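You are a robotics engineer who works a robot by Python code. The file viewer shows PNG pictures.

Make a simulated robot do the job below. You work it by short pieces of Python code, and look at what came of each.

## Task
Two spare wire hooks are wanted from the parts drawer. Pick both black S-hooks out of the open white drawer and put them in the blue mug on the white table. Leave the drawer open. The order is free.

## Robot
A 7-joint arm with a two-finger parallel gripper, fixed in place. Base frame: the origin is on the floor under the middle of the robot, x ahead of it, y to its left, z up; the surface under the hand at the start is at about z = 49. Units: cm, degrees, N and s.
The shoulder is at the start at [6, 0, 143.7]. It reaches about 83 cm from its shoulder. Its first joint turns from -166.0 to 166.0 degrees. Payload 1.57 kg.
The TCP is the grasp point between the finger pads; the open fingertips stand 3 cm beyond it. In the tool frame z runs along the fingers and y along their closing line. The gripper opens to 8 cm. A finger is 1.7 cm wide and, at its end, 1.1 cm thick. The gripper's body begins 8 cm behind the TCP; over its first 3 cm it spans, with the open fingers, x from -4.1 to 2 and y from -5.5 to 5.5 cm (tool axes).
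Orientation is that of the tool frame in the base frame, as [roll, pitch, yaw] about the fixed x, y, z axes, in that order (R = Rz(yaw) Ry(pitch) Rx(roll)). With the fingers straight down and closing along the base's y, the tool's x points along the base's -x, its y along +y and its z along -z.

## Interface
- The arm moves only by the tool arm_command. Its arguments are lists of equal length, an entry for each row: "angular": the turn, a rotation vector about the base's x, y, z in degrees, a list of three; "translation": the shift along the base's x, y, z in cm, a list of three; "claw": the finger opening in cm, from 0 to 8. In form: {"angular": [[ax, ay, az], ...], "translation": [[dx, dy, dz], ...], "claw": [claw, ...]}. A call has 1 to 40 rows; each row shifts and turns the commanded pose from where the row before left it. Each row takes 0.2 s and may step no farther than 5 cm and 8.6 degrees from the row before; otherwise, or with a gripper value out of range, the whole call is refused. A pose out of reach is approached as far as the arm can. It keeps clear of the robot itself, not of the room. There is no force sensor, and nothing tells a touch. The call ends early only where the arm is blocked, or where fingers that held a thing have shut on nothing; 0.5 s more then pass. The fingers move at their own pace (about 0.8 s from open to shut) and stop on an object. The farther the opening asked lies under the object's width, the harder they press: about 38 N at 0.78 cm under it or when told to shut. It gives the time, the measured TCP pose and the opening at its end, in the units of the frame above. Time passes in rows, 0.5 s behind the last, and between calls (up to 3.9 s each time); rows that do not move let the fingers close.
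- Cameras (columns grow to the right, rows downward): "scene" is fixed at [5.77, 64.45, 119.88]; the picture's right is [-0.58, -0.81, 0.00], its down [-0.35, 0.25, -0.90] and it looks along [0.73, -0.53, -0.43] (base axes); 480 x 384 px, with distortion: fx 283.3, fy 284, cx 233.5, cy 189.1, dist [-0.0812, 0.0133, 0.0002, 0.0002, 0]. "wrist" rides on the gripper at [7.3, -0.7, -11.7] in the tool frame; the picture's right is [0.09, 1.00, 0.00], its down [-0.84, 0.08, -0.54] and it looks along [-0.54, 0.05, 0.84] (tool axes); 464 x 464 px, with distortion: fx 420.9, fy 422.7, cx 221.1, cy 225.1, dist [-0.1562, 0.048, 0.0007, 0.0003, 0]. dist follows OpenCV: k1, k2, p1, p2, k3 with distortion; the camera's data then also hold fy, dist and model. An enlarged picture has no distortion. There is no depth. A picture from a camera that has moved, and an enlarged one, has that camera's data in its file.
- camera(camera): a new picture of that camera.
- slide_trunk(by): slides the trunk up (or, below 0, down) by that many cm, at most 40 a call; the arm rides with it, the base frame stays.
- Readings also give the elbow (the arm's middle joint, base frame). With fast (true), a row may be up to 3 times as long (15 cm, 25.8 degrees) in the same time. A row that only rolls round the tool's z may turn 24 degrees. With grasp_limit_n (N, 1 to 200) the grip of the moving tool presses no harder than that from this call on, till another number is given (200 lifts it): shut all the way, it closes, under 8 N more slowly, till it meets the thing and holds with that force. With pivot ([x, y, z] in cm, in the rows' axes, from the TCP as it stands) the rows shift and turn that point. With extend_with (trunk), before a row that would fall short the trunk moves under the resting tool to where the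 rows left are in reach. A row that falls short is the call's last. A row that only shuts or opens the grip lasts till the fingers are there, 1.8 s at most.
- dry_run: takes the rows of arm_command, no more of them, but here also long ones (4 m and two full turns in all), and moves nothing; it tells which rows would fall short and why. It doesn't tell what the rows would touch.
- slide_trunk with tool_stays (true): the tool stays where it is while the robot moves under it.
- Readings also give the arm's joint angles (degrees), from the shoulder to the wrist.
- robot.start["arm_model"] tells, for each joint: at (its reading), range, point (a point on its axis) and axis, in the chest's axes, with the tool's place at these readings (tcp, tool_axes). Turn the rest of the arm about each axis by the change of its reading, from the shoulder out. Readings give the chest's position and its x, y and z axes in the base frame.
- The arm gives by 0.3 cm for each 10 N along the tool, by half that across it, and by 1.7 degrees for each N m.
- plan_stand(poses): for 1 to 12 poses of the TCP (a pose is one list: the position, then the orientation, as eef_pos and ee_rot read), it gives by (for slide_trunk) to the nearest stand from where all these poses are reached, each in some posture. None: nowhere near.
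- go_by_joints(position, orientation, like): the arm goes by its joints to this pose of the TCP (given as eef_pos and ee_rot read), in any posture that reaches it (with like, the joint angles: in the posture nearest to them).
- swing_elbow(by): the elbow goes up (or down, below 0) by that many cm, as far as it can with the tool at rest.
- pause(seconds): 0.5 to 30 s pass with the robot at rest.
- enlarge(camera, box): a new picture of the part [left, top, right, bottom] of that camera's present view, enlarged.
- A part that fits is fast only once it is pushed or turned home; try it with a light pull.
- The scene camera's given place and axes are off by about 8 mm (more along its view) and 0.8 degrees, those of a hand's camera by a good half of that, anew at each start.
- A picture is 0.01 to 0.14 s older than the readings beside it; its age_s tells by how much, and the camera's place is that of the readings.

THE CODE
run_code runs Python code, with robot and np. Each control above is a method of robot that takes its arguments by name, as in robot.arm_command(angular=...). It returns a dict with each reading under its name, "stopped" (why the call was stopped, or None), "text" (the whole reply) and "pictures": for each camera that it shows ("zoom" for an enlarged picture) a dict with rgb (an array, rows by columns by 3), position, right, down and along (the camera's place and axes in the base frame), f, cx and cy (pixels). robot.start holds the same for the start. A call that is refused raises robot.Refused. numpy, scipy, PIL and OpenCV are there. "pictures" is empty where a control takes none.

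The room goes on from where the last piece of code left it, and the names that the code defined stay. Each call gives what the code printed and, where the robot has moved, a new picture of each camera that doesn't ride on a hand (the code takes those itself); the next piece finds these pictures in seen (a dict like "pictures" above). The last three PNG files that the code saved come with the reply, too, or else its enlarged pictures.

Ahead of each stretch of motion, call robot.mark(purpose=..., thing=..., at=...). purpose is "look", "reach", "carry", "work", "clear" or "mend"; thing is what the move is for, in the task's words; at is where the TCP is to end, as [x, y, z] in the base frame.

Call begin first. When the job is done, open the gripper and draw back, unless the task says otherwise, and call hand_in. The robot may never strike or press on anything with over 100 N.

Request:
begin()

```text
The code runs in /workdir/runs/start0.
clock: 0.0
eef_pos: [45.55, 19.54, 105.96]
ee_rot: [180.0, 0.0, 180.0]
finger_gap: 7.99
joint angles: [-7.4, 27.8, -25.8, 90.2, 13.0, -115.1, 36.2]
elbow: [21.89, 3.16, 118.33]
trunk travel left (down, up): [-81.2, 17.8]
chest position: [0.03, -0.05, 143.66]
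chest axes: [[1.0, 0.0, 0.0], [0.0, 1.0, 0.0], [0.0, 0.0, 1.0]]
at 0 s; pictures: scene
```

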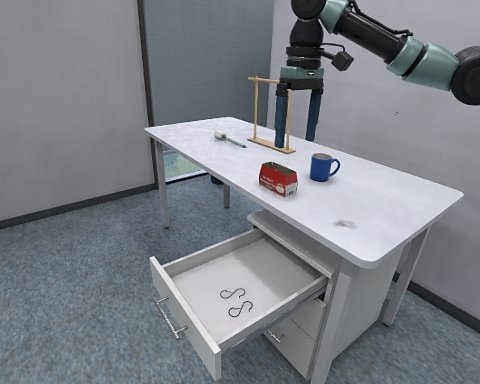

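```python
from PIL import Image
import cv2
print({k:v for k,v in robot.start.items() if k not in('pictures',)})
def save(p,name,s=1):
    im=Image.fromarray(np.asarray(p['rgb']).astype(np.uint8))
    if s!=1: im=im.resize((int(im.width*s),int(im.height*s)),Image.LANCZOS)
    im.save(name)
def info(p): return {k:v for k,v in p.items() if k!='rgb'}
sc=robot.camera(camera='scene')['pictures']['scene']; print(info(sc)); save(sc,'sc.png',2.5)
w0=robot.camera(camera='wrist')['pictures']['wrist']; print(info(w0)); save(w0,'w0.png',2)
z1=robot.enlarge(camera='scene',box=[200,265,280,335])['pictures']['zoom']; print(info(z1), z1['rgb'].shape); save(z1,'z1.png',1.5)
```

```text
{'stopped': None, 'text': 'clock: 0.0\neef_pos: [45.55, 19.54, 105.96]\nee_rot: [180.0, 0.0, 180.0]\nfinger_gap: 7.99\njoint angles: [-7.4, 27.8, -25.8, 90.2, 13.0, -115.1, 36.2]\nelbow: [21.89, 3.16, 118.33]\ntrunk travel left (down, up): [-81.2, 17.8]\nchest position: [0.03, -0.05, 143.66]\nchest axes: [[1.0, 0.0, 0.0], [0.0, 1.0, 0.0], [0.0, 0.0, 1.0]]', 'clock': 0.0, 'eef_pos': [45.55, 19.54, 105.96], 'ee_rot': [180.0, 0.0, 180.0], 'finger_gap': 7.99, 'joint angles': [-7.4, 27.8, -25.8, 90.2, 13.0, -115.1, 36.2], 'elbow': [21.89, 3.16, 118.33], 'trunk travel left (down, up)': [-81.2, 17.8], 'chest position': [0.03, -0.05, 143.66], 'chest axes': [[1.0, 0.0, 0.0], [0.0, 1.0, 0.0], [0.0, 0.0, 1.0]], 'arm_model': {'at': [-7.45, 27.83, -25.78, 90.25, 12.95, -115.11, 36.16], 'range': [[-164.0, 164.0], [-66.0, 124.0], [-147.0, 147.0], [2.0, 147.0], [-164.0, 164.0], [-115.0, 115.0], [-172.0, 172.0]], 'point': [[6.0, 0.0, 9.0], [6.0, 0.0, 0.0], [10.17, 0.54, -7.96], [22.11, 3.43, -25.26], [30.54, 8.75, -23.85], [45.45, 19.65, -15.2], [45.45, 19.65, -22.2]], 'axis': [[0.0, 0.0, -1.0], [0.1296, -0.9916, 0.0], [0.463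, 0.0605, -0.8843], [0.4981, -0.843, 0.2031], [0.7312, 0.5342, 0.4242], [0.5899, -0.8075, 0.0001], [0.0, -0.0001, -1.0]], 'slides': [False, False, False, False, False, False, False], 'tcp': [45.45, 19.65, -37.7], 'tool_axes': [[-1.0, 0.0002, 0.0], [0.0002, 1.0, -0.0001], [0.0, -0.0001, -1.0]]}}
{'position': array([  5.77,  64.45, 119.88]), 'right': array([-0.5823, -0.813 ,  0.    ]), 'down': array([-0.3488,  0.2499, -0.9033]), 'along': array([ 0.7343, -0.526 , -0.4291]), 'f': 283.3, 'cx': 233.5, 'cy': 189.1, 'fy': 284.0, 'dist': array([-0.0812,  0.0133,  0.0002,  0.0002,  0.    ]), 'model': 'radial', 'age_s': 0.064}
{'position': array([ 37.91,  19.03, 117.69]), 'right': array([-9.210e-02,  9.958e-01,  3.000e-04]), 'down': array([0.837 , 0.0773, 0.5418]), 'along': array([ 0.5394,  0.0502, -0.8406]), 'f': 420.9, 'cx': 221.1, 'cy': 225.1, 'fy': 422.7, 'dist': array([-0.1562,  0.048 ,  0.0007,  0.0003,  0.    ]), 'model': 'radial', 'age_s': 0.083}
{'position': array([  5.77,  64.45, 119.88]), 'right': array([-0.5823, -0.813 ,  0.    ]), 'down': array([-0.3488,  0.2499, -0.9033]), 'along': array([ 0.7343, -0.526 , -0.4291]), 'f': 1493.2, 'cx': 204.8, 'cy': -401.4, 'age_s': 0.064} (384, 480, 3)
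at 0 s; pictures: sc.png, w0.png, z1.png
```

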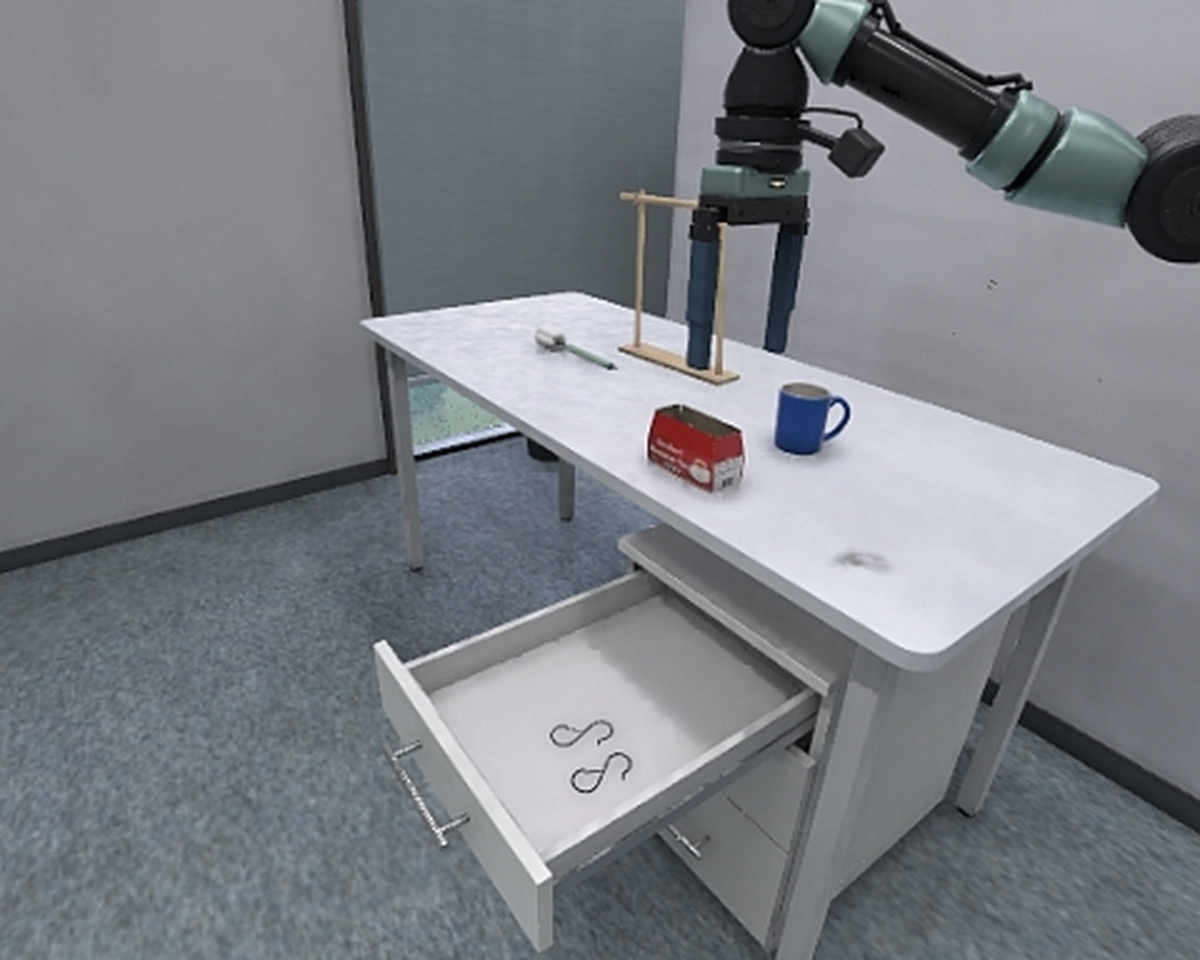

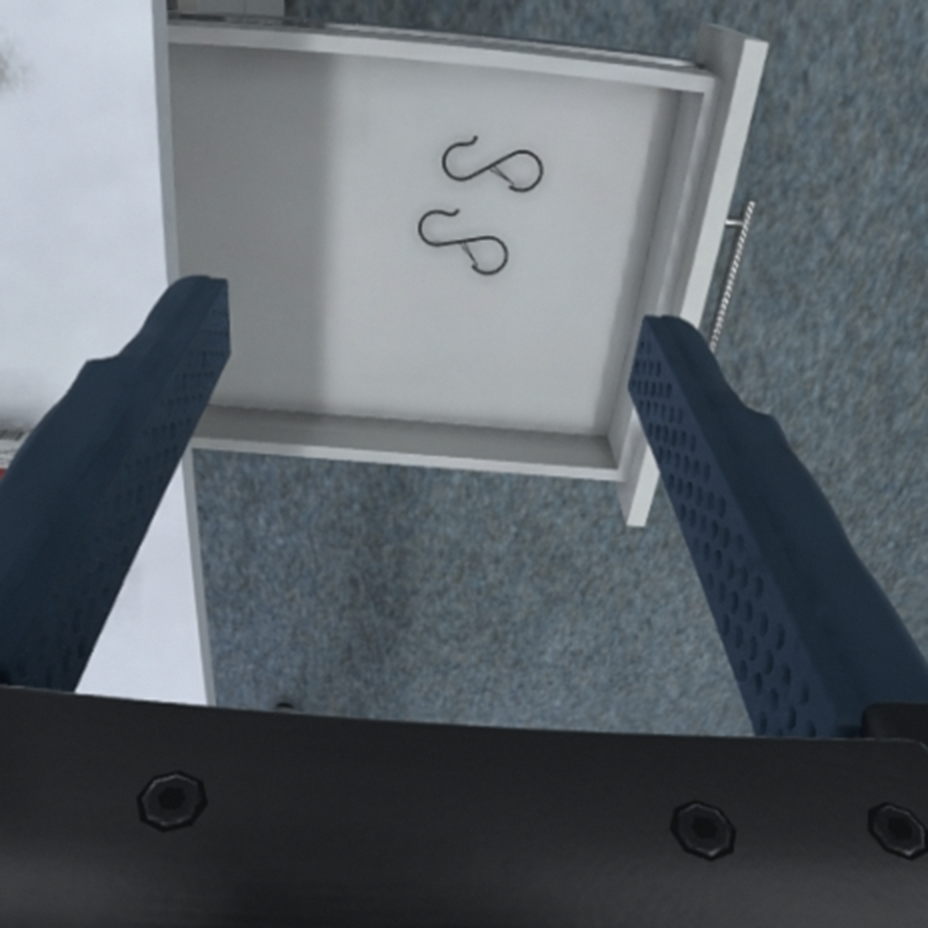

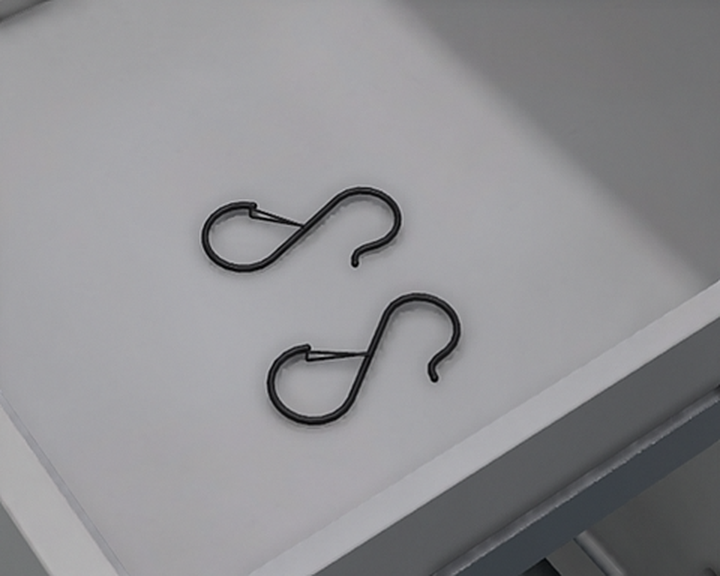

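```python
zw=robot.enlarge(camera='wrist',box=[195,55,285,145])['pictures']['zoom']; print(info(zw), zw['rgb'].shape); save(zw,'zw.png',2)
zm=robot.enlarge(camera='scene',box=[285,137,365,201])['pictures']['zoom']; print(info(zm)); save(zm,'zm.png',2)
save(z1,'z1.png',2)
```

```text
{'position': array([ 37.91,  19.03, 117.69]), 'right': array([-9.210e-02,  9.958e-01,  3.000e-04]), 'down': array([0.837 , 0.0773, 0.5418]), 'along': array([ 0.5394,  0.0502, -0.8406]), 'f': 2070.9, 'cx': 135.8, 'cy': 858.8, 'age_s': 0.083} (464, 464, 3)
{'position': array([  5.77,  64.45, 119.88]), 'right': array([-0.5823, -0.813 ,  0.    ]), 'down': array([-0.3488,  0.2499, -0.9033]), 'along': array([ 0.7343, -0.526 , -0.4291]), 'f': 1646.0, 'cx': -299.9, 'cy': 311.1, 'age_s': 0.064}
at 0 s; pictures: zw.png, zm.png, z1.png
```

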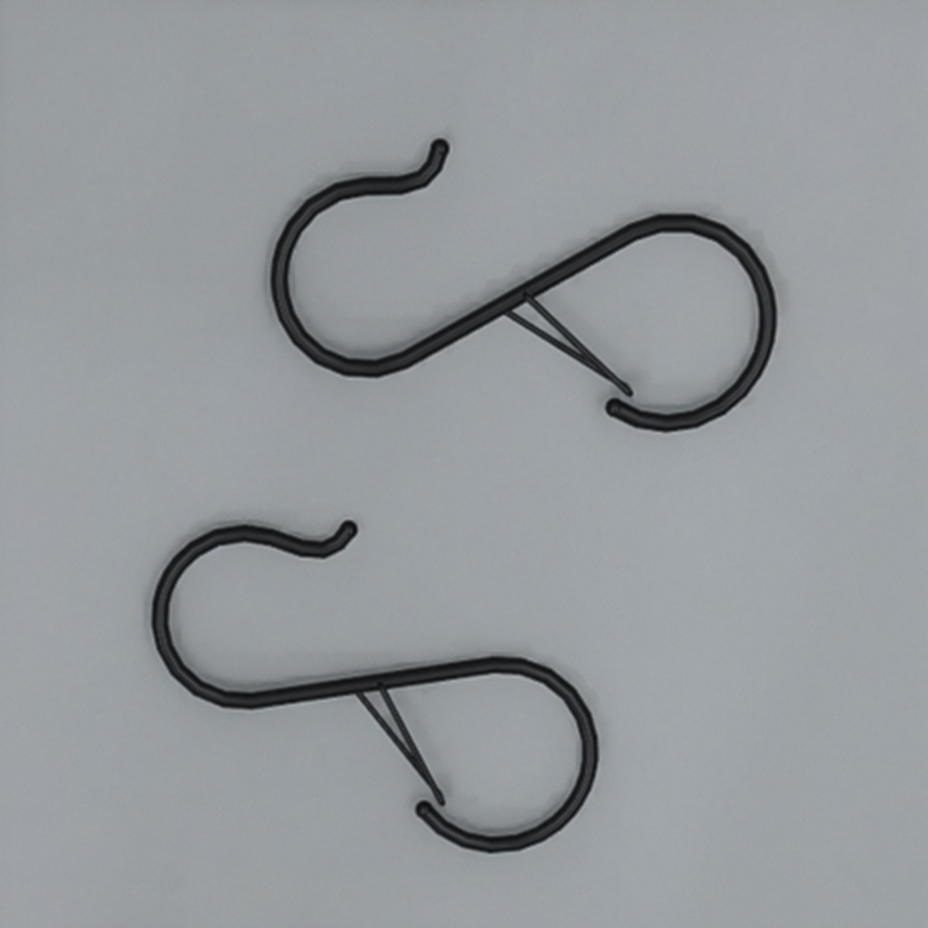

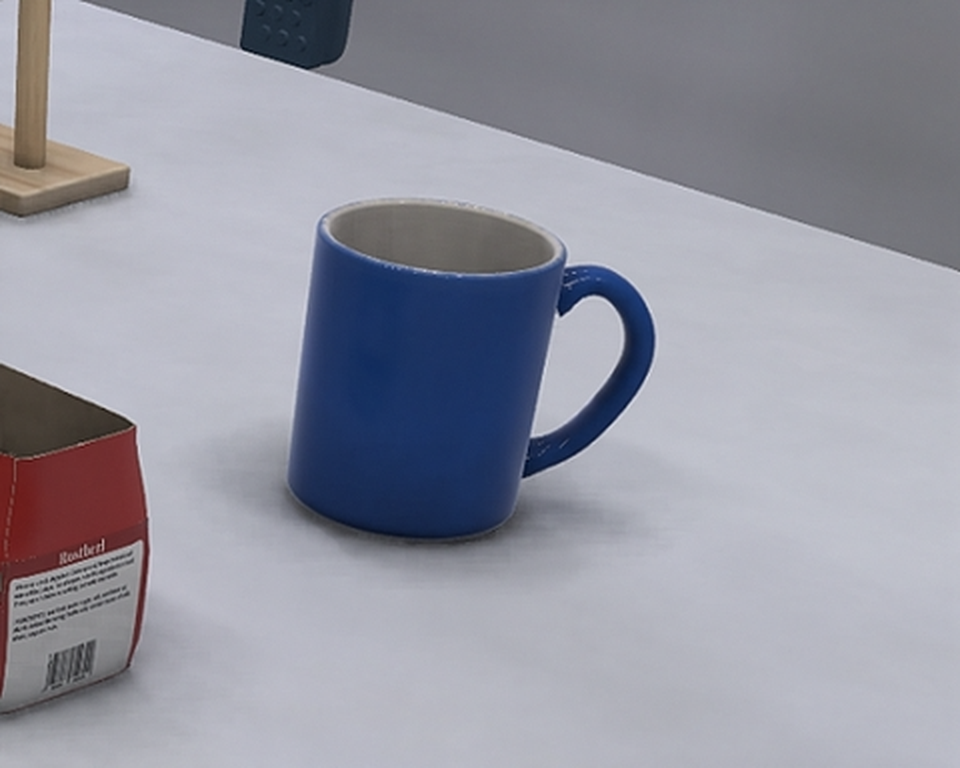

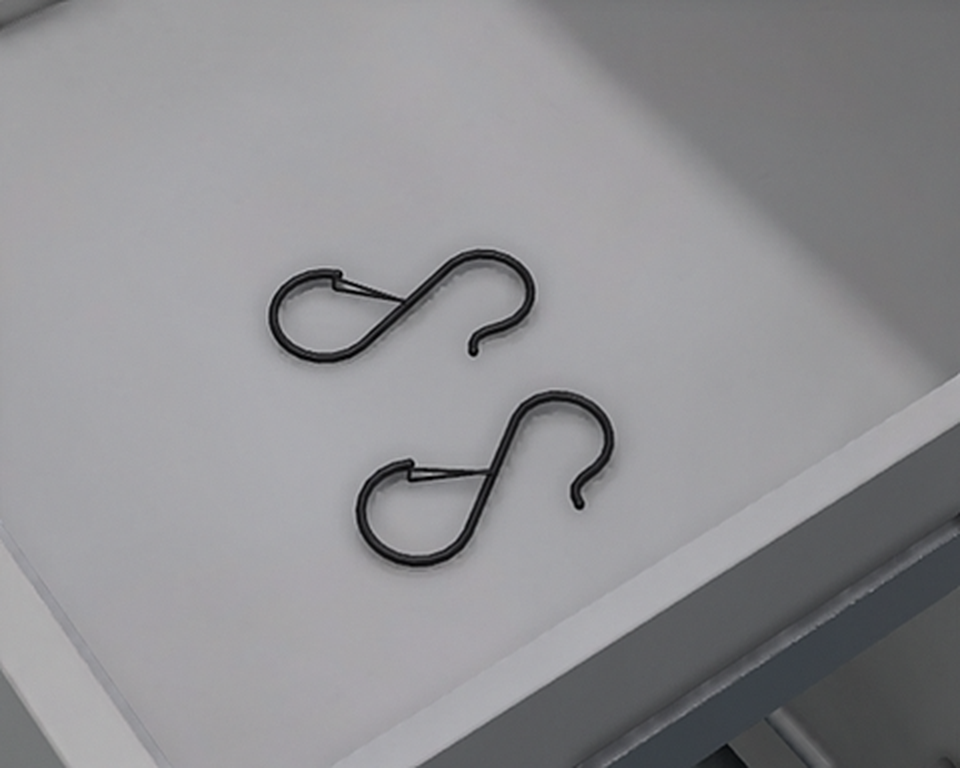

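```python
def ray(p,u,v,s=1):
    # u,v in picture scaled by s
    u=(u+0.5)/s-0.5; v=(v+0.5)/s-0.5
    fx=p['f']; fy=p.get('fy',fx)
    if 'dist' in p and p['dist'] is not None:
        K=np.array([[fx,0,p['cx']],[0,fy,p['cy']],[0,0,1.]])
        x,y=cv2.undistortPointsIter(np.array([[[u,v]]],float),K,np.array(p['dist'],float),None,None,(3,100,1e-9))[0,0]
    else: x=(u-p['cx'])/fx; y=(v-p['cy'])/fy
    d=np.array(p['right'])*x+np.array(p['down'])*y+np.array(p['along'])
    return np.array(p['position'],float),d/np.linalg.norm(d)
def tri(*rs):
    A=np.zeros((3,3));b=np.zeros(3)
    for o,d in rs:
        M=np.eye(3)-np.outer(d,d);A+=M;b+=M@o
    X=np.linalg.solve(A,b)
    return X.round(2),[round(float(np.linalg.norm(np.cross(X-o,d))),2) for o,d in rs]
def onz(r,z):
    o,d=r; return o+d*(z-o[2])/d[2]
def proj(p,X,s=1):
    X=np.atleast_2d(X)-np.array(p['position'])
    c=np.stack([X@p['right'],X@p['down'],X@p['along']],1)
    fx=p['f']; fy=p.get('fy',fx)
    K=np.array([[fx,0,p['cx']],[0,fy,p['cy']],[0,0,1.]])
    uv=cv2.projectPoints(c,np.zeros(3),np.zeros(3),K,np.array(p.get('dist',np.zeros(5)),float))[0][:,0]
    return (uv+0.5)*s-0.5
print('A tip',tri(ray(zw,440,147,2),ray(z1,579,505,2)))
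print('A mid',tri(ray(zw,517,302,2),ray(z1,493,472,2)))
print('B tip',tri(ray(zw,349,528,2),ray(z1,473,352,2)))
print('B mid',tri(ray(zw,370,685,2),ray(z1,406,302,2)))
print('front top corner near', tri(ray(w0,768,42,2),ray(sc,538,884,2.5)))
print('front top corner far', tri(ray(w0,645,526,2),ray(sc,374,645,2.5)))
print('floor corner far', tri(ray(w0,607,436,2),ray(sc,428,695,2.5)))
for z in (72,74,75,76):
    print(z,'table edge wrist',onz(ray(w0,152,5,2),z).round(1),onz(ray(w0,205,700,2),z).round(1),'scene',onz(ray(sc,362,321,2.5),z).round(1),onz(ray(sc,890,643,2.5),z).round(1), onz(ray(sc,1158,485,2.5),z).round(1))
```

```text
A tip (array([53.14, 23.58, 47.66]), [0.75, 0.75])
A mid (array([55.37, 25.08, 47.92]), [0.73, 0.73])
B tip (array([59.43, 22.74, 47.76]), [0.77, 0.77])
B mid (array([62.07, 23.39, 47.99]), [0.8, 0.8])
front top corner near (array([42.49, 42.71, 55.96]), [0.82, 0.82])
front top corner far (array([84.68, 42.76, 56.58]), [0.96, 0.96])
floor corner far (array([78.35, 38.6 , 50.62]), [0.46, 0.46])
72 table edge wrist [42.   4.7 72. ] [93.2  4.5 72. ] scene [210.6  -1.8  72. ] [34.8  3.7 72. ] [ 30.7 -66.6  72. ]
74 table edge wrist [41.8  5.3 74. ] [90.8  5.1 74. ] scene [202.   1.  74.] [33.6  6.3 74. ] [ 29.6 -61.1  74. ]
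75 table edge wrist [41.7  5.6 75. ] [89.6  5.5 75. ] scene [197.7   2.4  75. ] [33.   7.6 75. ] [ 29.1 -58.3  75. ]
76 table edge wrist [41.6  5.9 76. ] [88.4  5.8 76. ] scene [193.5   3.8  76. ] [32.4  8.8 76. ] [ 28.6 -55.6  76. ]
at 0 s; pictures: none, as the robot has not moved
```

```python
zf=robot.enlarge(camera='scene',box=[255,90,335,154])['pictures']['zoom']; save(zf,'zf.png',2)
fl=robot.enlarge(camera='wrist',box=[50,120,140,210])['pictures']['zoom']; save(fl,'fl.png',2)
fr=robot.enlarge(camera='wrist',box=[295,140,385,230])['pictures']['zoom']; save(fr,'fr.png',2)
r=robot.dry_run(angular=[[0,0,-90]],translation=[[10,3,-10]],claw=[5]); print(r)
print(robot.plan_stand(poses=[[55,22.5,52,180,0,90]]))
print(robot.plan_stand(poses=[[61,21,52,180,0,70]]))
```

```text
{'stopped': None, 'text': 'every row is in reach', 'every row is in reach': '', 'pictures': {}}
{'stopped': None, 'text': 'by: -70.0', 'by': -70.0, 'pictures': {}}
{'stopped': None, 'text': 'by: None', 'by': None, 'pictures': {}}
at 0 s; pictures: scene, zf.png, fl.png, fr.png
```

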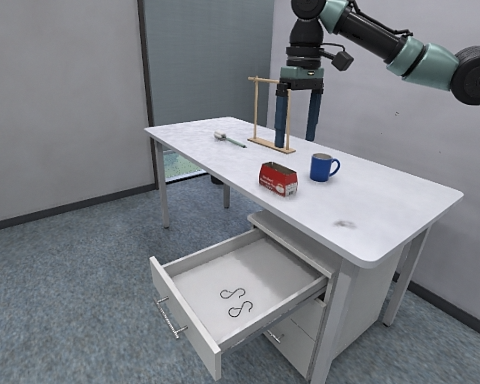

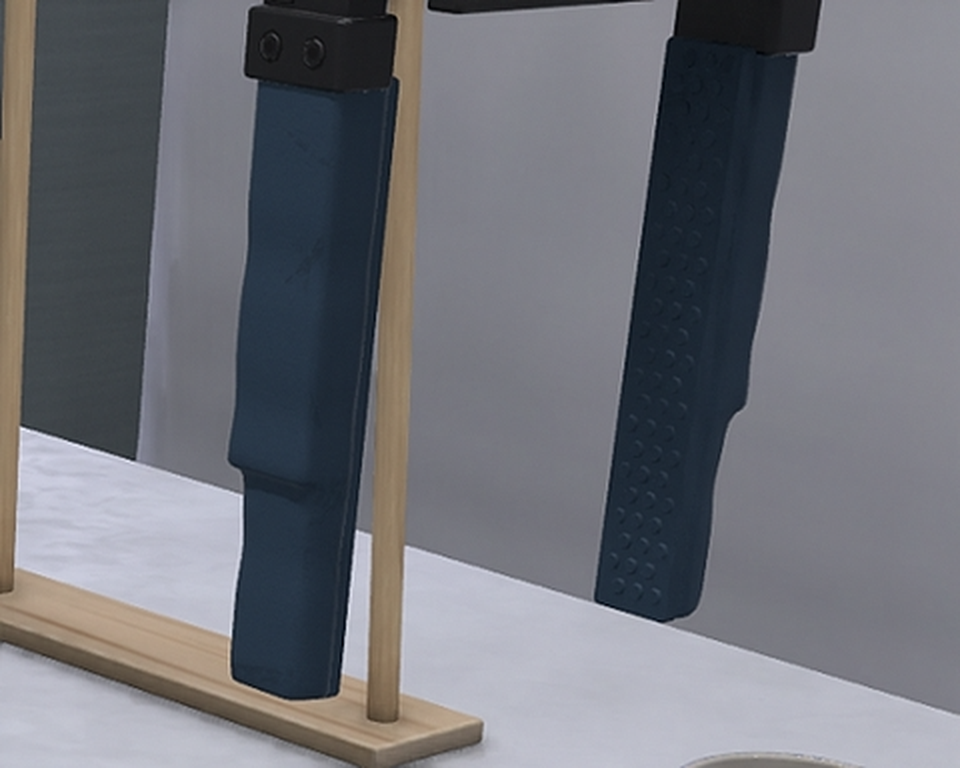

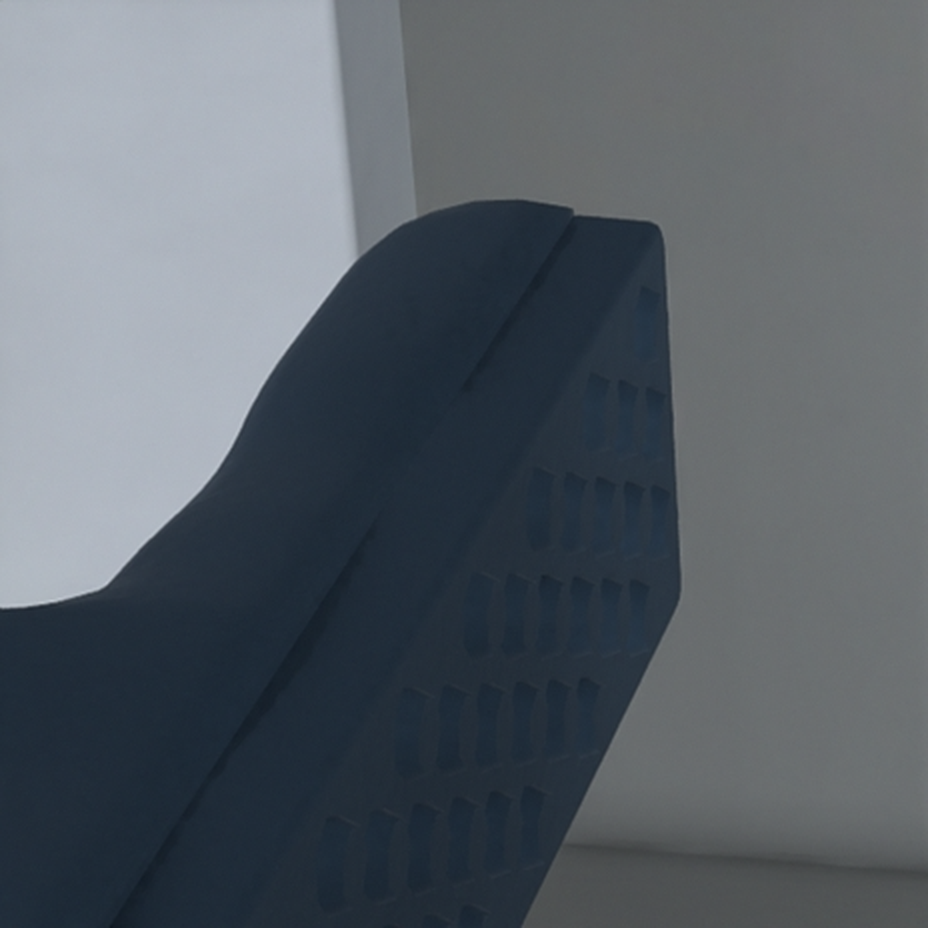

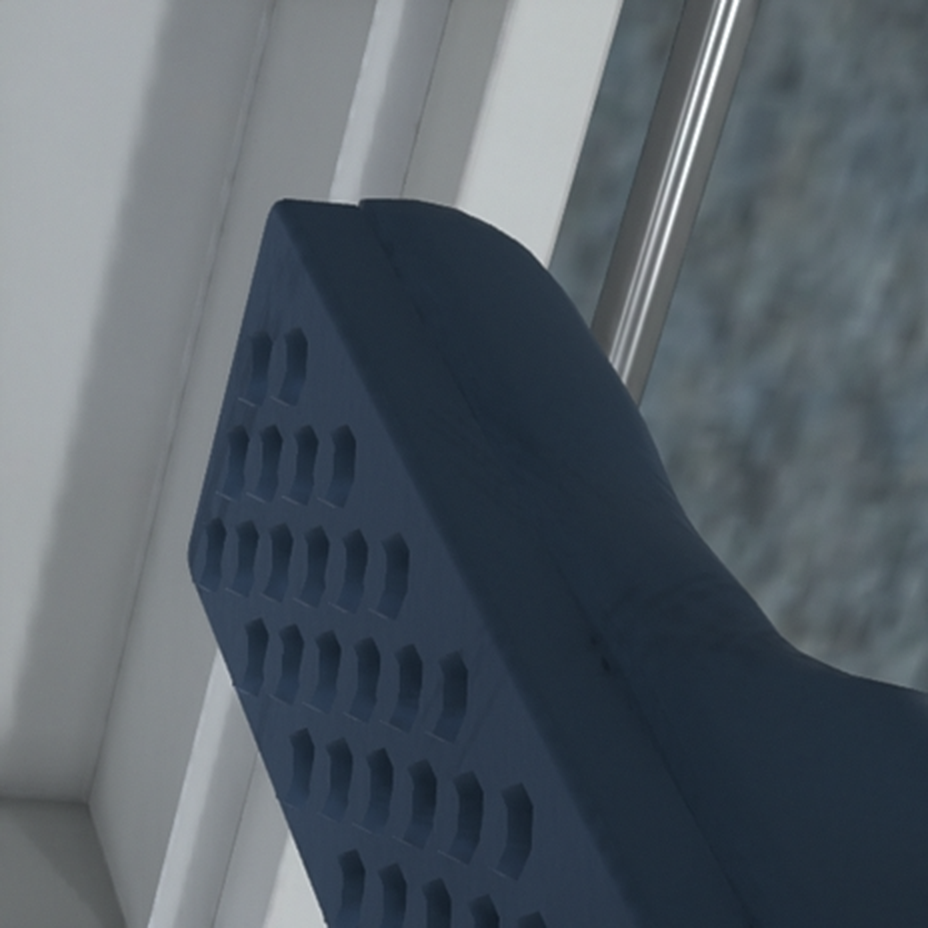

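```python
from scipy.spatial.transform import Rotation as Rot
from scipy.optimize import least_squares
def RT(r): return Rot.from_euler('xyz',r['ee_rot'],degrees=True).as_matrix(),np.array(r['eef_pos'],float)
R0,P0=RT(robot.start)
for nm,p,uv,yy in [('L near',fl,(662,223),-4),('L far',fl,(682,598),-4),('R near',fr,(275,198),4),('R far',fr,(185,567),4)]:
    o,d=ray(p,*uv,2); o=R0.T@(o-P0); d=R0.T@d
    print(nm,(o+d*(yy-o[1])/d[1]).round(2),(o+d*(3-o[2])/d[2]).round(2),o.round(2))
for X in ([.85,-4,3],[-.85,-4,3],[.85,4,3]): print(X,proj(zf,P0+R0@np.array(X),2))
am=robot.start['arm_model']
q0=np.array(am['at']);PT=np.array(am['point']);AX=np.array(am['axis']);AX/=np.linalg.norm(AX,axis=1)[:,None];RG=np.array(am['range'])
def fk(q,cz):
    R=np.eye(3);t=np.zeros(3);pts=[]
    for i in range(7):
        pts.append(R@PT[i]+t)
        Ri=Rot.from_rotvec(AX[i]*np.radians(q[i]-q0[i])).as_matrix()
        t=R@(PT[i]-Ri@PT[i])+t; R=R@Ri
    c=np.array([0.03,-0.05,cz])
    return R@np.array(am['tool_axes']).T, R@np.array(am['tcp'])+t+c, np.array(pts)+c
print(fk(np.zeros(7),0))
za=robot.enlarge(camera='scene',box=[270,0,480,160])['pictures']['zoom']; save(za,'za.png',2.5)
zd=robot.enlarge(camera='scene',box=[140,195,380,384])['pictures']['zoom']; save(zd,'zd.png',2.5)
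```

```text
L near [ 1.55 -4.    3.12] [ 1.6  -3.97  3.  ] [  7.64  -0.51 -11.73]
L far [-0.06 -4.    3.14] [ 0.02 -3.97  3.  ] [  7.64  -0.51 -11.73]
R near [1.49 4.   3.25] [1.6  3.93 3.  ] [  7.64  -0.51 -11.73]
R far [-0.16  4.    3.26] [-0.02  3.92  3.  ] [  7.64  -0.51 -11.73]
[0.85, -4, 3] [[668.02703418 613.39550091]]
[-0.85, -4, 3] [[597.71984911 593.41930199]]
[0.85, 4, 3] [[360.63814383 687.15993587]]
(array([[-1.00000001e+00,  7.00875817e-05,  9.30764723e-05],
       [ 7.00875227e-05,  1.00000002e+00, -6.33276784e-07],
       [-9.30565178e-05, -6.26753293e-07, -1.00000000e+00]]), array([ 6.04087700e+00, -4.56677665e-02, -8.25021533e+01]), array([[ 6.03000000e+00, -5.00000000e-02,  9.00000000e+00],
       [ 6.03000000e+00, -5.00000000e-02,  0.00000000e+00],
       [ 6.03234840e+00, -5.49679889e-02, -9.00233691e+00],
       [ 9.05945832e+00, -5.22848334e-02, -3.00033440e+01],
       [ 6.04035834e+00, -5.28393566e-02, -3.96075324e+01],
       [ 6.03837003e+00, -4.77687321e-02, -6.00021535e+01],
       [ 6.03943452e+00, -4.72079507e-02, -6.70021534e+01]]))
at 0 s; pictures: za.png, zd.png
```

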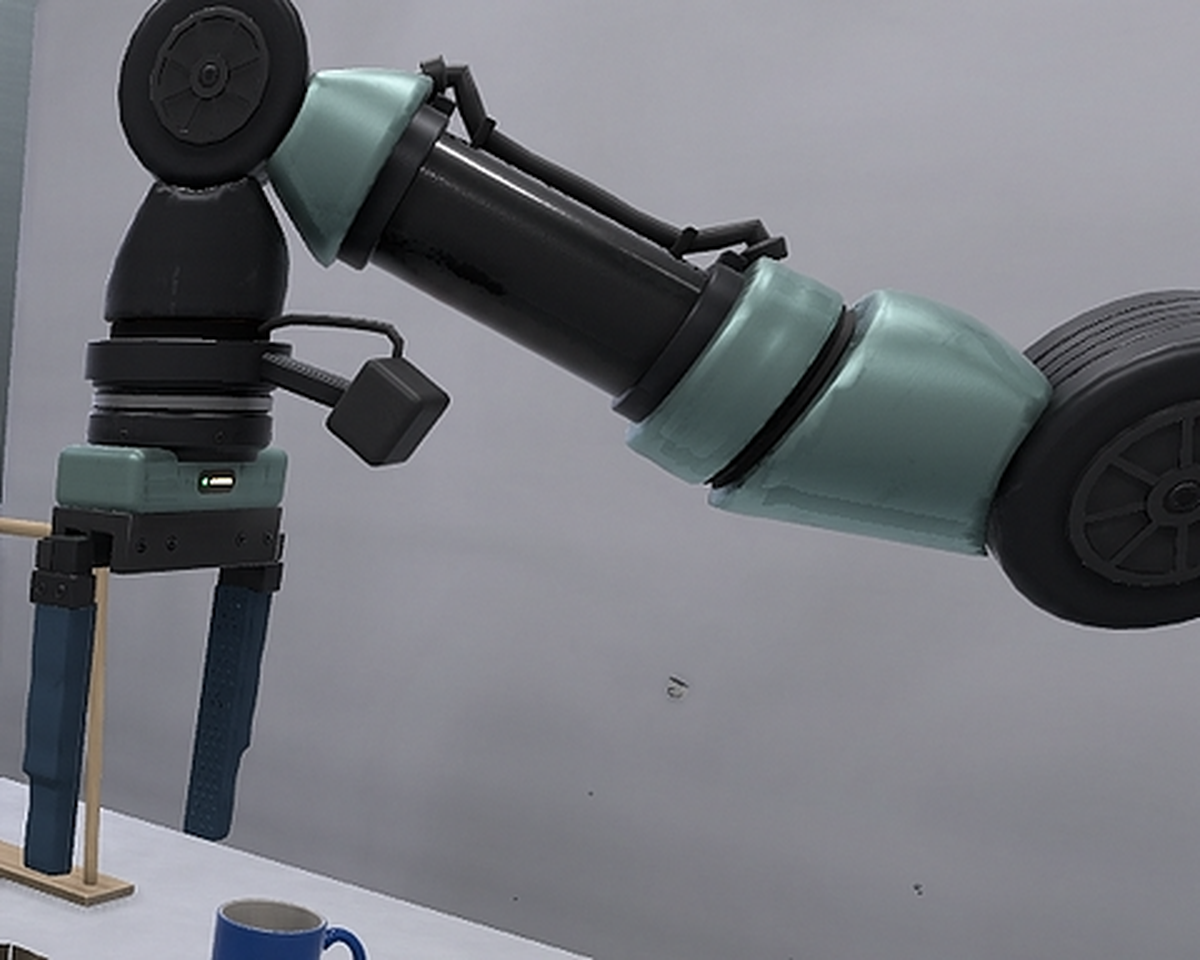

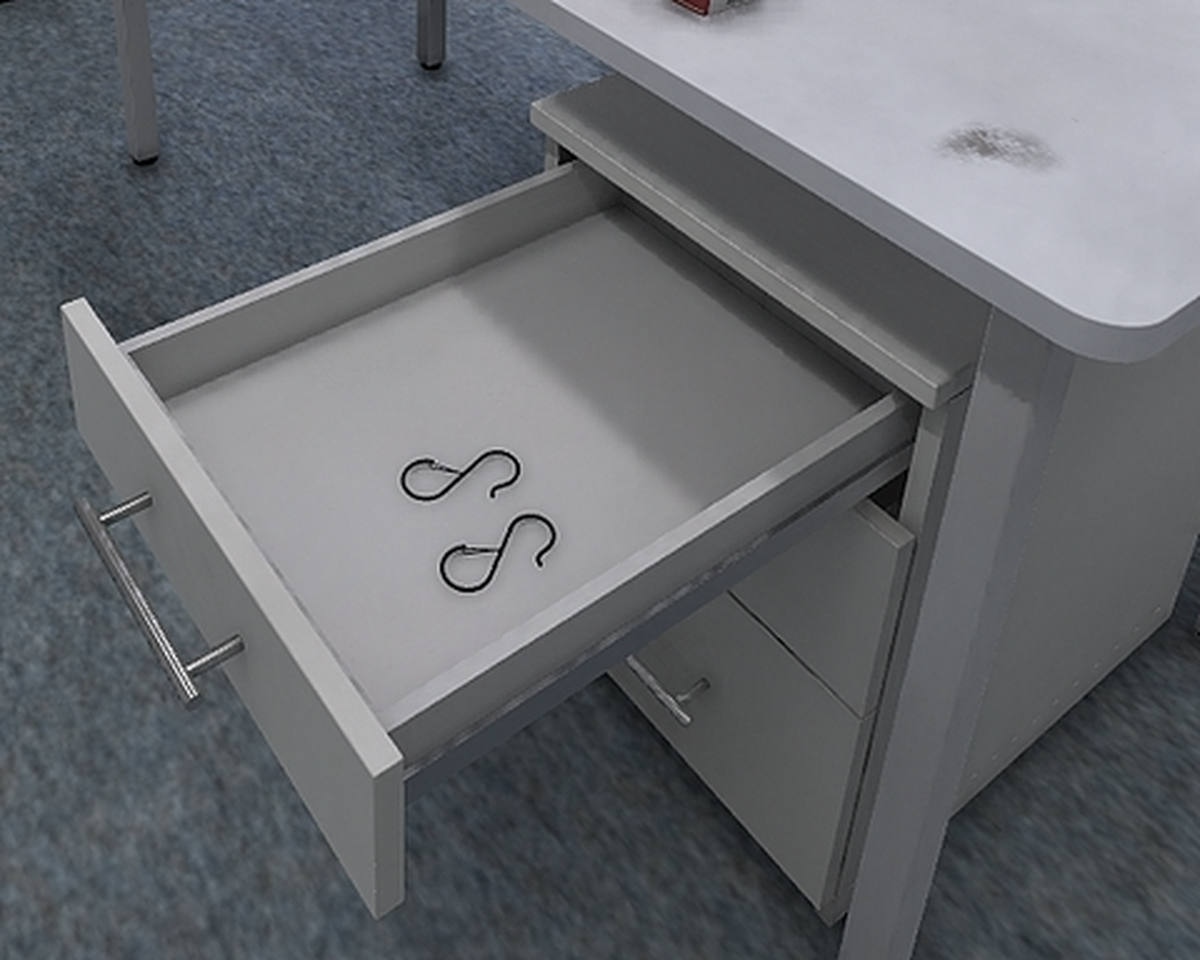

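```python
wa=robot.enlarge(camera='wrist',box=[300,0,420,120])['pictures']['zoom']; save(wa,'wa.png',2)
wb=robot.enlarge(camera='wrist',box=[270,190,360,280])['pictures']['zoom']; save(wb,'wb.png',2)
sa=robot.enlarge(camera='scene',box=[110,248,280,384])['pictures']['zoom']; save(sa,'sa.png',2.5)
```

```text
at 0 s; pictures: wa.png, wb.png, sa.png
```

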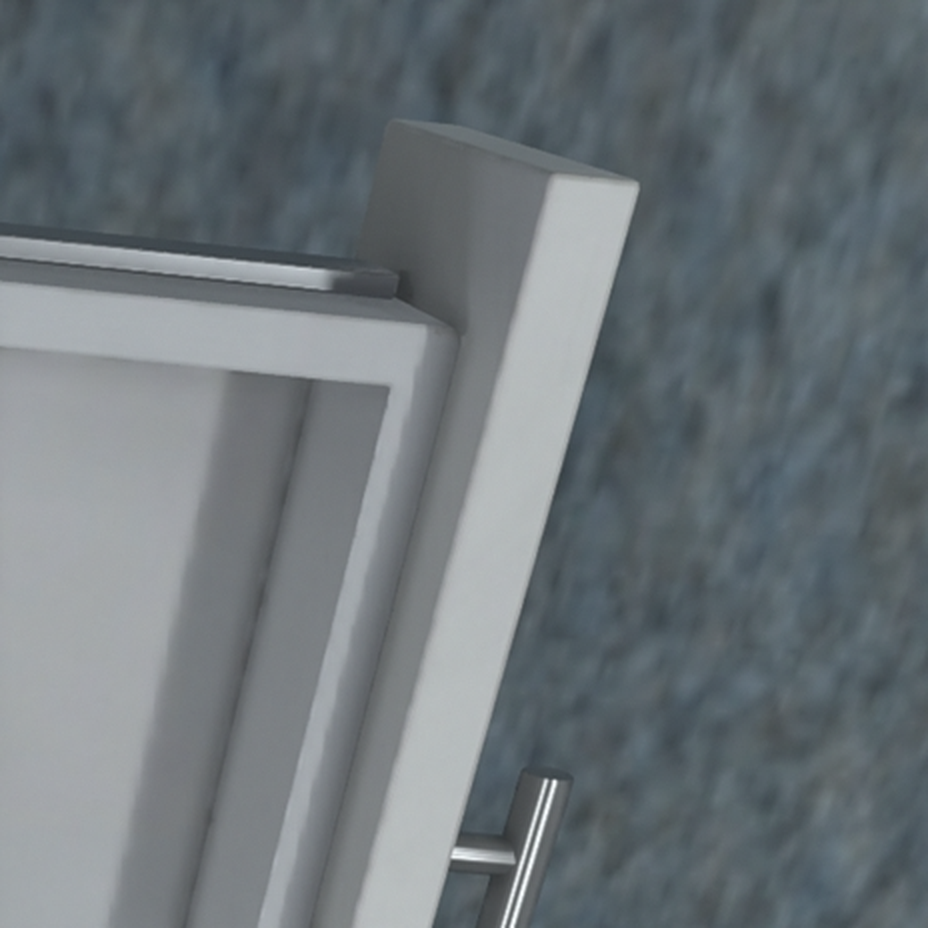

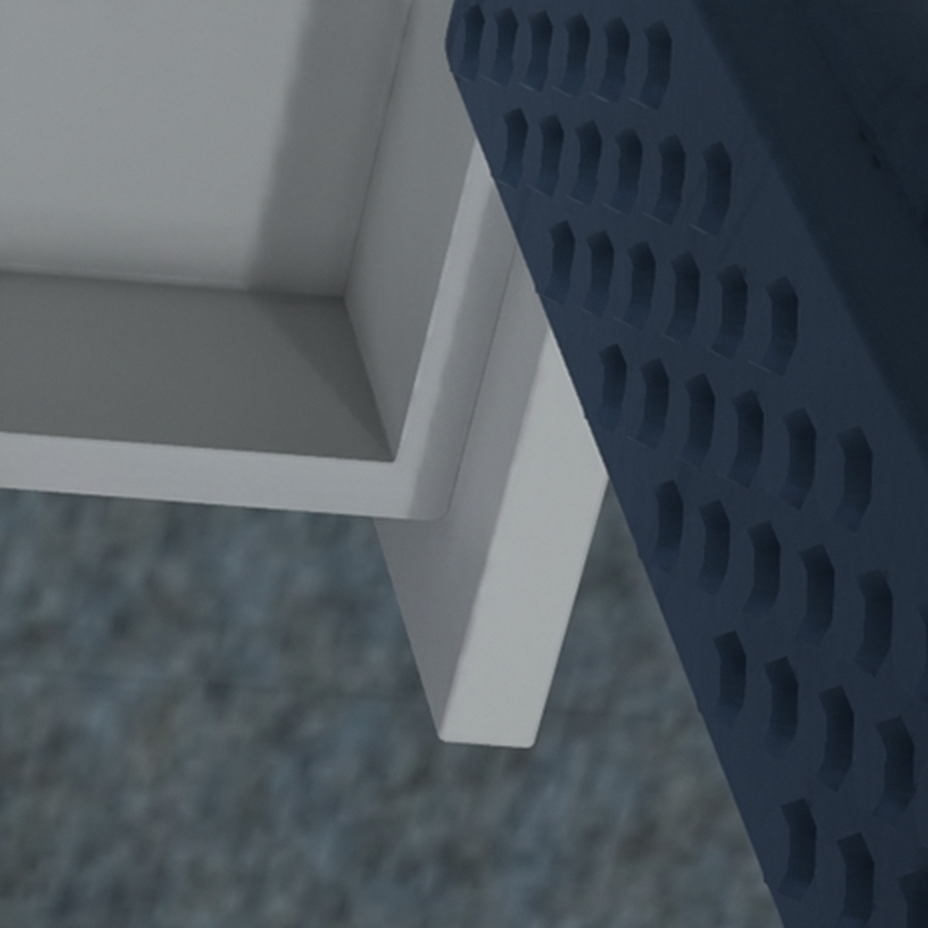

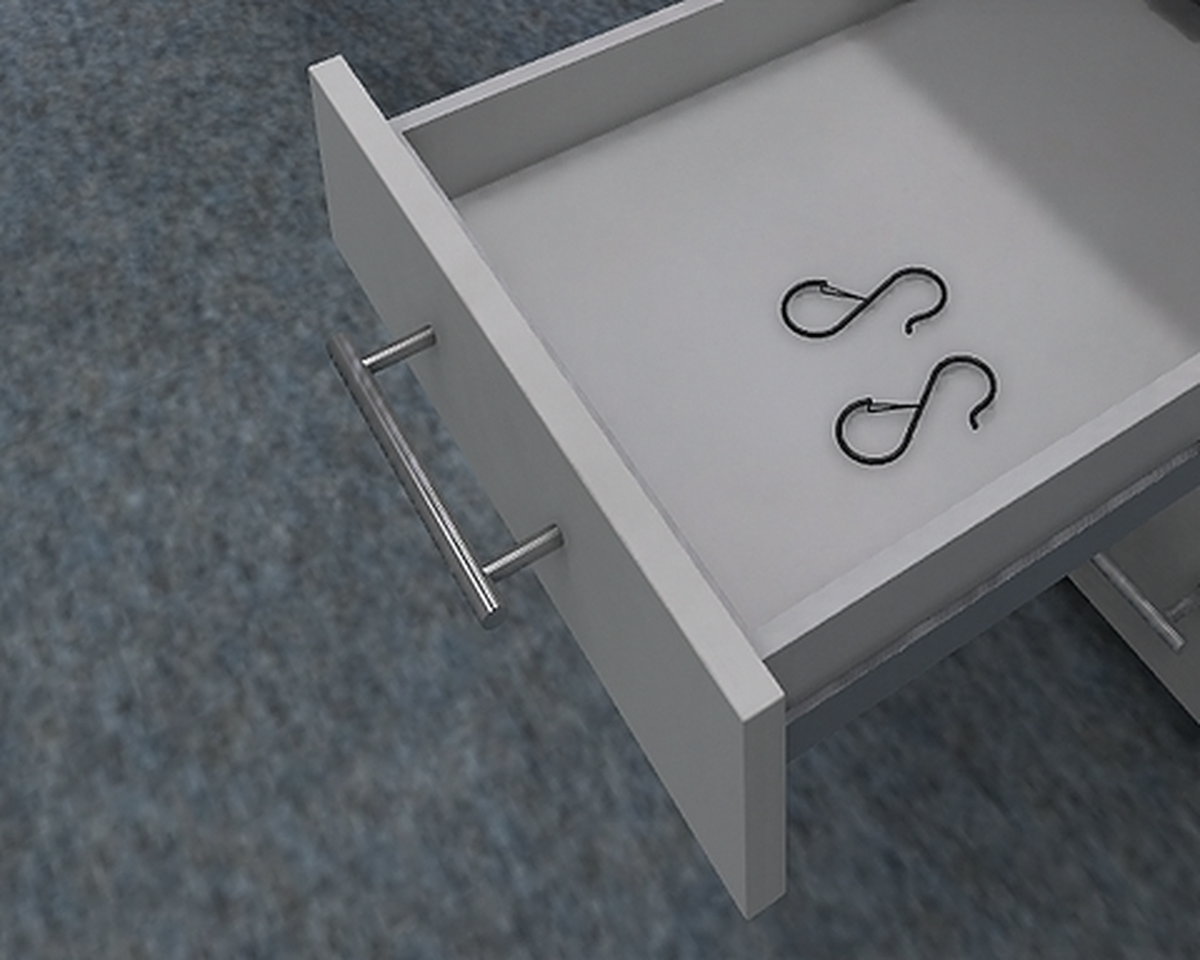

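```python
def corr(p,e):
    C=np.stack([p['right'],p['down'],p['along']],1)
    U,_,Vt=np.linalg.svd(C);C=U@Vt
    q=dict(p); q['position']=np.array(p['position'])+C@e[:3]
    C=C@Rot.from_rotvec(np.radians(e[3:6])).as_matrix()
    q['right'],q['down'],q['along']=C.T; return q
OBS=[] # name, cam, pic, uv, scale, sigma px(scaled)
def add(cam,p,s,sig,**k):
    for n,uv in k.items(): OBS.append((n,cam,p,np.array(uv,float),s,sig))
add('w',zw,2,2,At=(440,147),Am=(517,302),Bt=(349,528),Bm=(370,685),Ae=(613,407),Be=(424,809))
add('s',z1,2,2,At=(579,505),Am=(493,472),Bt=(473,352),Bm=(406,302))
add('w',wa,2,2,c1=(641,182),c2=(551,173),c3=(390,118),i1=(390,385))
add('w',wb,2,2,c4=(533,748),c5=(440,742),i2=(396,461))
add('s',sa,2.5,1.5,c1=(743,723),c2=(785,695),c3=(785,895),c4=(308,68),c5=(340,55),i2=(402,132),i1=(747,636))
TOBS=[]
for p,uv,X in [(fl,(662,223),[.8,-4,3]),(fl,(682,598),[-.8,-4,3]),(fr,(275,198),[.8,4,3]),(fr,(185,567),[-.8,4,3])]: TOBS.append(('w',p,np.array(uv,float),2,25,P0+R0@np.array(X)))
for p,uv,X in [(zf,(663,622),[.8,-4,3]),(zf,(595,602),[-.8,-4,3])]: TOBS.append(('s',p,np.array(uv,float),2,6,P0+R0@np.array(X)))
def BA(extra=None,useT=True):
    names=sorted({o[0] for o in OBS})
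    X0=[]
    for n in names:
        rs=[ray(o[2],*o[3],o[4]) for o in OBS if o[0]==n]
        X0.append(tri(*rs)[0] if len(rs)>1 else onz(rs[0],49))
    def f(x):
        E={'w':x[:6],'s':x[6:12]};X=dict(zip(names,x[12:].reshape(-1,3)))
        r=[x[:3]/.4,x[3:6]/.4,x[6:9]/np.array([.6,.6,1.]),x[9:12]/.7]
        for n,c,p,uv,s,sg in OBS: r.append((proj(corr(p,E[c]),X[n],s)[0]-uv)/sg)
        if useT:
            for c,p,uv,s,sg,Y in TOBS: r.append((proj(corr(p,E[c]),Y,s)[0]-uv)/sg)
        for g in (['At','Am','Bt','Bm','Ae','Be'],['c1','c2','c4','c5'],['i1','i2']):
            z=np.array([X[n][2] for n in g]); r.append((z-z.mean())/.05)
        r.append((X['c2']-X['c3'])[:2]/.07)
        return np.concatenate(r)
    s=least_squares(f,np.r_[np.zeros(12),np.ravel(X0)])
    sd=np.sqrt(np.diag(np.linalg.inv(s.jac.T@s.jac)))
    X=dict(zip(names,s.x[12:].reshape(-1,3)))
    print('cost',round(s.cost,1),'w',s.x[:6].round(2),sd[:6].round(2),'s',s.x[6:12].round(2))
    for i,n in enumerate(names): print(n,X[n].round(2),sd[12+3*i:15+3*i].round(2))
    return s.x[:6],s.x[6:12],X
ew,es,X=BA()
W=lambda p:corr(p,ew); S=lambda p:corr(p,es)
for z in (73,74,75,76):
    print(z,'edge wrist',onz(ray(W(fl),333,0,2),z).round(1),onz(ray(W(w0),152,5,2),z).round(1),'scene',onz(ray(S(zd),550,0,2.5),z).round(1),onz(ray(S(zd),1050,303,2.5),z).round(1), onz(ray(S(zd),1199,298,2.5),z).round(1),onz(ray(S(sc),1158,485,2.5),z).round(1),'mug base',onz(ray(S(zm),403,492,2),z).round(1))
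for n,uv in dict(Ab=(671,322),As=(370,278),Bb=(497,755),Bs=(247,617)).items(): print(n,onz(ray(W(zw),*uv,2),X['At'][2]).round(2))
```

```text
cost 10.4 w [ 0.04  0.7  -0.02 -0.09 -0.3  -0.02] [0.1  0.09 0.15 0.23 0.29 0.28] s [ 0.34 -0.35  1.24 -0.28  0.2  -1.  ]
Ae [57.04 26.2  48.31] [0.42 0.27 0.94]
Am [55.47 24.37 48.33] [0.4  0.26 0.93]
At [53.18 22.87 48.29] [0.37 0.26 0.93]
Be [64.26 23.83 48.31] [0.52 0.28 0.94]
Bm [62.13 22.65 48.32] [0.49 0.27 0.94]
Bt [59.45 22.03 48.29] [0.45 0.27 0.94]
c1 [42.6  42.01 56.47] [0.26 0.33 0.79]
c2 [42.61 40.25 56.47] [0.27 0.31 0.79]
c3 [42.62 40.28 44.78] [0.3  0.34 1.02]
c4 [84.88 42.02 56.46] [0.78 0.4  0.79]
c5 [84.91 40.29 56.46] [0.78 0.38 0.79]
i1 [46.96 39.07 53.7 ] [0.3  0.31 0.83]
i2 [80.58 39.02 53.75] [0.73 0.36 0.84]
73 edge wrist [54.7  4.7 73. ] [42.6  4.7 73. ] scene [78.5  3.3 73. ] [34.9  3.6 73. ] [30.5 -3.6 73. ] [ 31.4 -67.7  73. ] mug base [ 74.2 -30.   73. ]
74 edge wrist [54.4  5.  74. ] [42.5  5.  74. ] scene [76.9  4.6 74. ] [34.3  4.9 74. ] [30.  -2.2 74. ] [ 30.9 -64.9  74. ] mug base [ 72.8 -28.   74. ]
75 edge wrist [54.   5.3 75. ] [42.4  5.4 75. ] scene [75.4  5.9 75. ] [33.7  6.1 75. ] [29.5 -0.7 75. ] [ 30.3 -62.1  75. ] mug base [ 71.3 -26.   75. ]
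76 edge wrist [53.7  5.7 76. ] [42.3  5.7 76. ] scene [73.8  7.2 76. ] [33.1  7.4 76. ] [29.   0.7 76. ] [ 29.8 -59.3  76. ] mug base [ 69.9 -24.   76. ]
Ab [55.58 26.96 48.29]
As [55.33 21.95 48.29]
Bb [63.18 24.99 48.29]
Bs [61.14 20.43 48.29]
at 0 s; pictures: none, as the robot has not moved
```

```python
def ori(az,lean):
    a,l=np.radians([az,lean]); h=np.array([np.cos(a),np.sin(a),0]); up=np.array([0,0,1.])
    z=h*np.sin(l)-up*np.cos(l); x=h*np.cos(l)+up*np.sin(l)
    return np.stack([x,np.cross(z,x),z],1)
def eul(R): return Rot.from_matrix(R).as_euler('xyz',degrees=True)
def dtable(p):
    lo=np.array([29.7,-65,71.5]);hi=np.array([200,5.2,74.4])
    return np.linalg.norm(np.maximum(0,np.maximum(lo-p,p-hi)),axis=-1)
def clear(pts,tcp):
    seg=[(pts[1],pts[3],5.5),(pts[3],pts[3],6),(pts[3],pts[4],5),(pts[4],pts[5],4.3),(pts[5],pts[5]+(tcp-pts[5])*.64,4.5)]
    return min(dtable(np.linspace(a,b,15)).min()-r for a,b,r in seg)
def swiv(pts):
    u=pts[5]-pts[1];u/=np.linalg.norm(u);e=pts[3]-pts[1];e-=u*(e@u)
    l=np.cross([0,0,1],u);l/=np.linalg.norm(l);d=np.cross(l,u)
    return np.degrees(np.arctan2(e@l,e@d))
def ik(R,P,cz,sw,qi=None):
    best=None
    for qs in ([qi] if qi is not None else [[-20,55,sw,35,0,-60,j] for j in (-120,0,120)]):
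        def f(q):
            r,p,pts=fk(q,cz)
            return np.r_[p-P,np.degrees(Rot.from_matrix(r@R.T).as_rotvec()),(swiv(pts)-sw)*.05]
        lo=RG[:,0].copy();lo[3]=12
        s=least_squares(f,np.clip(qs,lo+1,RG[:,1]-1),bounds=(lo,RG[:,1]),max_nfev=60)
        if best is None or s.cost<best.cost: best=s
        if best.cost<1e-6: break
    r,p,pts=fk(best.x,cz)
    return best.x,best.cost,pts,clear(pts,p)
for nm,c,azs in (('A',[55.3,26.9,49],(87,72)),('B',[62.9,24.9,49],(66,51))):
  for az in azs:
    for lean in (0,6,10,15,20):
        R=ori(az,lean);P=np.array(c)-R@np.array([-.55 if lean else 0,0,3]);w=P-R[:,2]*22.5
        h=np.hypot(w[0]-6,w[1])
        if h>59: continue
        cz=w[2]+np.sqrt(59**2-h*h)
        o=[ik(R,P,cz,sw) for sw in (0,45,90)]
        print(nm,az,lean,'cz',round(cz,1),'clear',[round(k[3],1) for k in o],o[2][0].round(0),round(o[2][1],3))
```

```text
A 87 0 cz 92.6 clear [np.float64(2.0), np.float64(6.7), np.float64(10.5)] [-47.  73.  96.  35.  96.  73. -77.] 0.0
A 87 6 cz 95.6 clear [np.float64(1.9), np.float64(6.5), np.float64(10.7)] [-46.  70.  97.  35. 103.  69. -81.] 0.0
A 87 10 cz 97.5 clear [np.float64(1.8), np.float64(6.3), np.float64(10.6)] [-44.  68.  97.  35. 108.  67. -85.] 0.0
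A 87 15 cz 99.2 clear [np.float64(1.8), np.float64(6.1), np.float64(10.4)] [-43.  66.  98.  36. -65. -65.  90.] 0.0
A 87 20 cz 100.4 clear [np.float64(1.4), np.float64(5.6), np.float64(9.0)] [-41.  64.  99.  36. -59. -64.  84.] 0.0
A 72 0 cz 92.6 clear [np.float64(2.0), np.float64(6.7), np.float64(10.5)] [-47.  73.  96.  35.  96.  73. -62.] 0.0
A 72 6 cz 96.7 clear [np.float64(2.3), np.float64(6.9), np.float64(11.1)] [-46.  69.  97.  35. 103.  66. -66.] 0.0
A 72 10 cz 99.3 clear [np.float64(2.7), np.float64(7.1), np.float64(11.4)] [-45.  66.  98.  35. 108.  62. -70.] 0.0
A 72 15 cz 101.8 clear [np.float64(3.1), np.float64(7.3), np.float64(11.4)] [-44.  63.  99.  35. 116.  58. -76.] 0.0
A 72 20 cz 103.6 clear [np.float64(2.2), np.float64(6.8), np.float64(9.4)] [-43.  60. 100.  35. 123.  56. -82.] 0.0
B 66 15 cz 85.8 clear [np.float64(-2.3), np.float64(1.8), np.float64(4.9)] [-38.  79.  94.  36. 108.  73. -68.] 0.0
B 66 20 cz 90.7 clear [np.float64(-2.7), np.float64(2.0), np.float64(6.1)] [-37.  73.  95.  36. -65. -67. 107.] 0.0
B 51 10 cz 80.3 clear [np.float64(-1.5), np.float64(2.1), np.float64(4.1)] [-40.  84.  92.  36. -81. -78. 132.] 0.0
B 51 15 cz 89.8 clear [np.float64(-1.5), np.float64(3.1), np.float64(6.8)] [-39.  75.  95.  36. -73. -65. 127.] 0.0
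B 51 20 cz 94.6 clear [np.float64(-1.1), np.float64(3.4), np.float64(7.7)] [-39.  70.  97.  36. -65. -58. 122.] 0.0
at 0 s; pictures: none, as the robot has not moved
```

```python
RA=ori(87,0); PA=np.array([55.5,26.9,111.0])
qA,c,pts,cl=ik(RA,PA,143.66,85,qi=[-47,73,92,40,-84,-73,103]); print(qA.round(1),c,pts[3])
def show(r): print({k:r.get(k) for k in ('stopped','clock','eef_pos','ee_rot','finger_gap','joint angles','elbow','chest position')})
def zoomat(cam,Xs,half):
    p=robot.camera(camera=cam)['pictures'][cam]
    u,v=proj(W(p) if cam=='wrist' else S(p),Xs)[0]
    H,Wd=p['rgb'].shape[:2]
    u=np.clip(u,half,Wd-half);v=np.clip(v,half,H-half)
    return robot.enlarge(camera=cam,box=[int(u-half),int(v-half),int(u+half),int(v+half)])['pictures']['zoom']
robot.mark(purpose='reach',thing='first black S-hook',at=[55.5,26.9,52])
r1=robot.go_by_joints(position=PA.tolist(),orientation=eul(RA).tolist(),like=qA.tolist()); show(r1)
w1=robot.camera(camera='wrist')['pictures']['wrist']; save(w1,'w1.png',2)
zw1=zoomat('wrist',[58.7,23.6,48.6],45); save(zw1,'zw1.png',2)
```

```text
[-53.1  78.6  89.7  48.2 -81.2 -82.7  97.4] 2.5757669097762674e-26 [ 26.11397205  21.65912761 137.76538891]
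{'stopped': None, 'clock': 3.8, 'eef_pos': [55.52, 26.84, 110.98], 'ee_rot': [179.8, 0.0, 86.8], 'finger_gap': 7.99, 'joint angles': [-53.0, 76.6, 85.3, 48.3, -76.8, -84.4, 97.8], 'elbow': [26.07, 21.48, 137.06], 'chest position': [0.12, 0.11, 143.8]}
at 4 s; pictures: scene, w1.png, zw1.png
```

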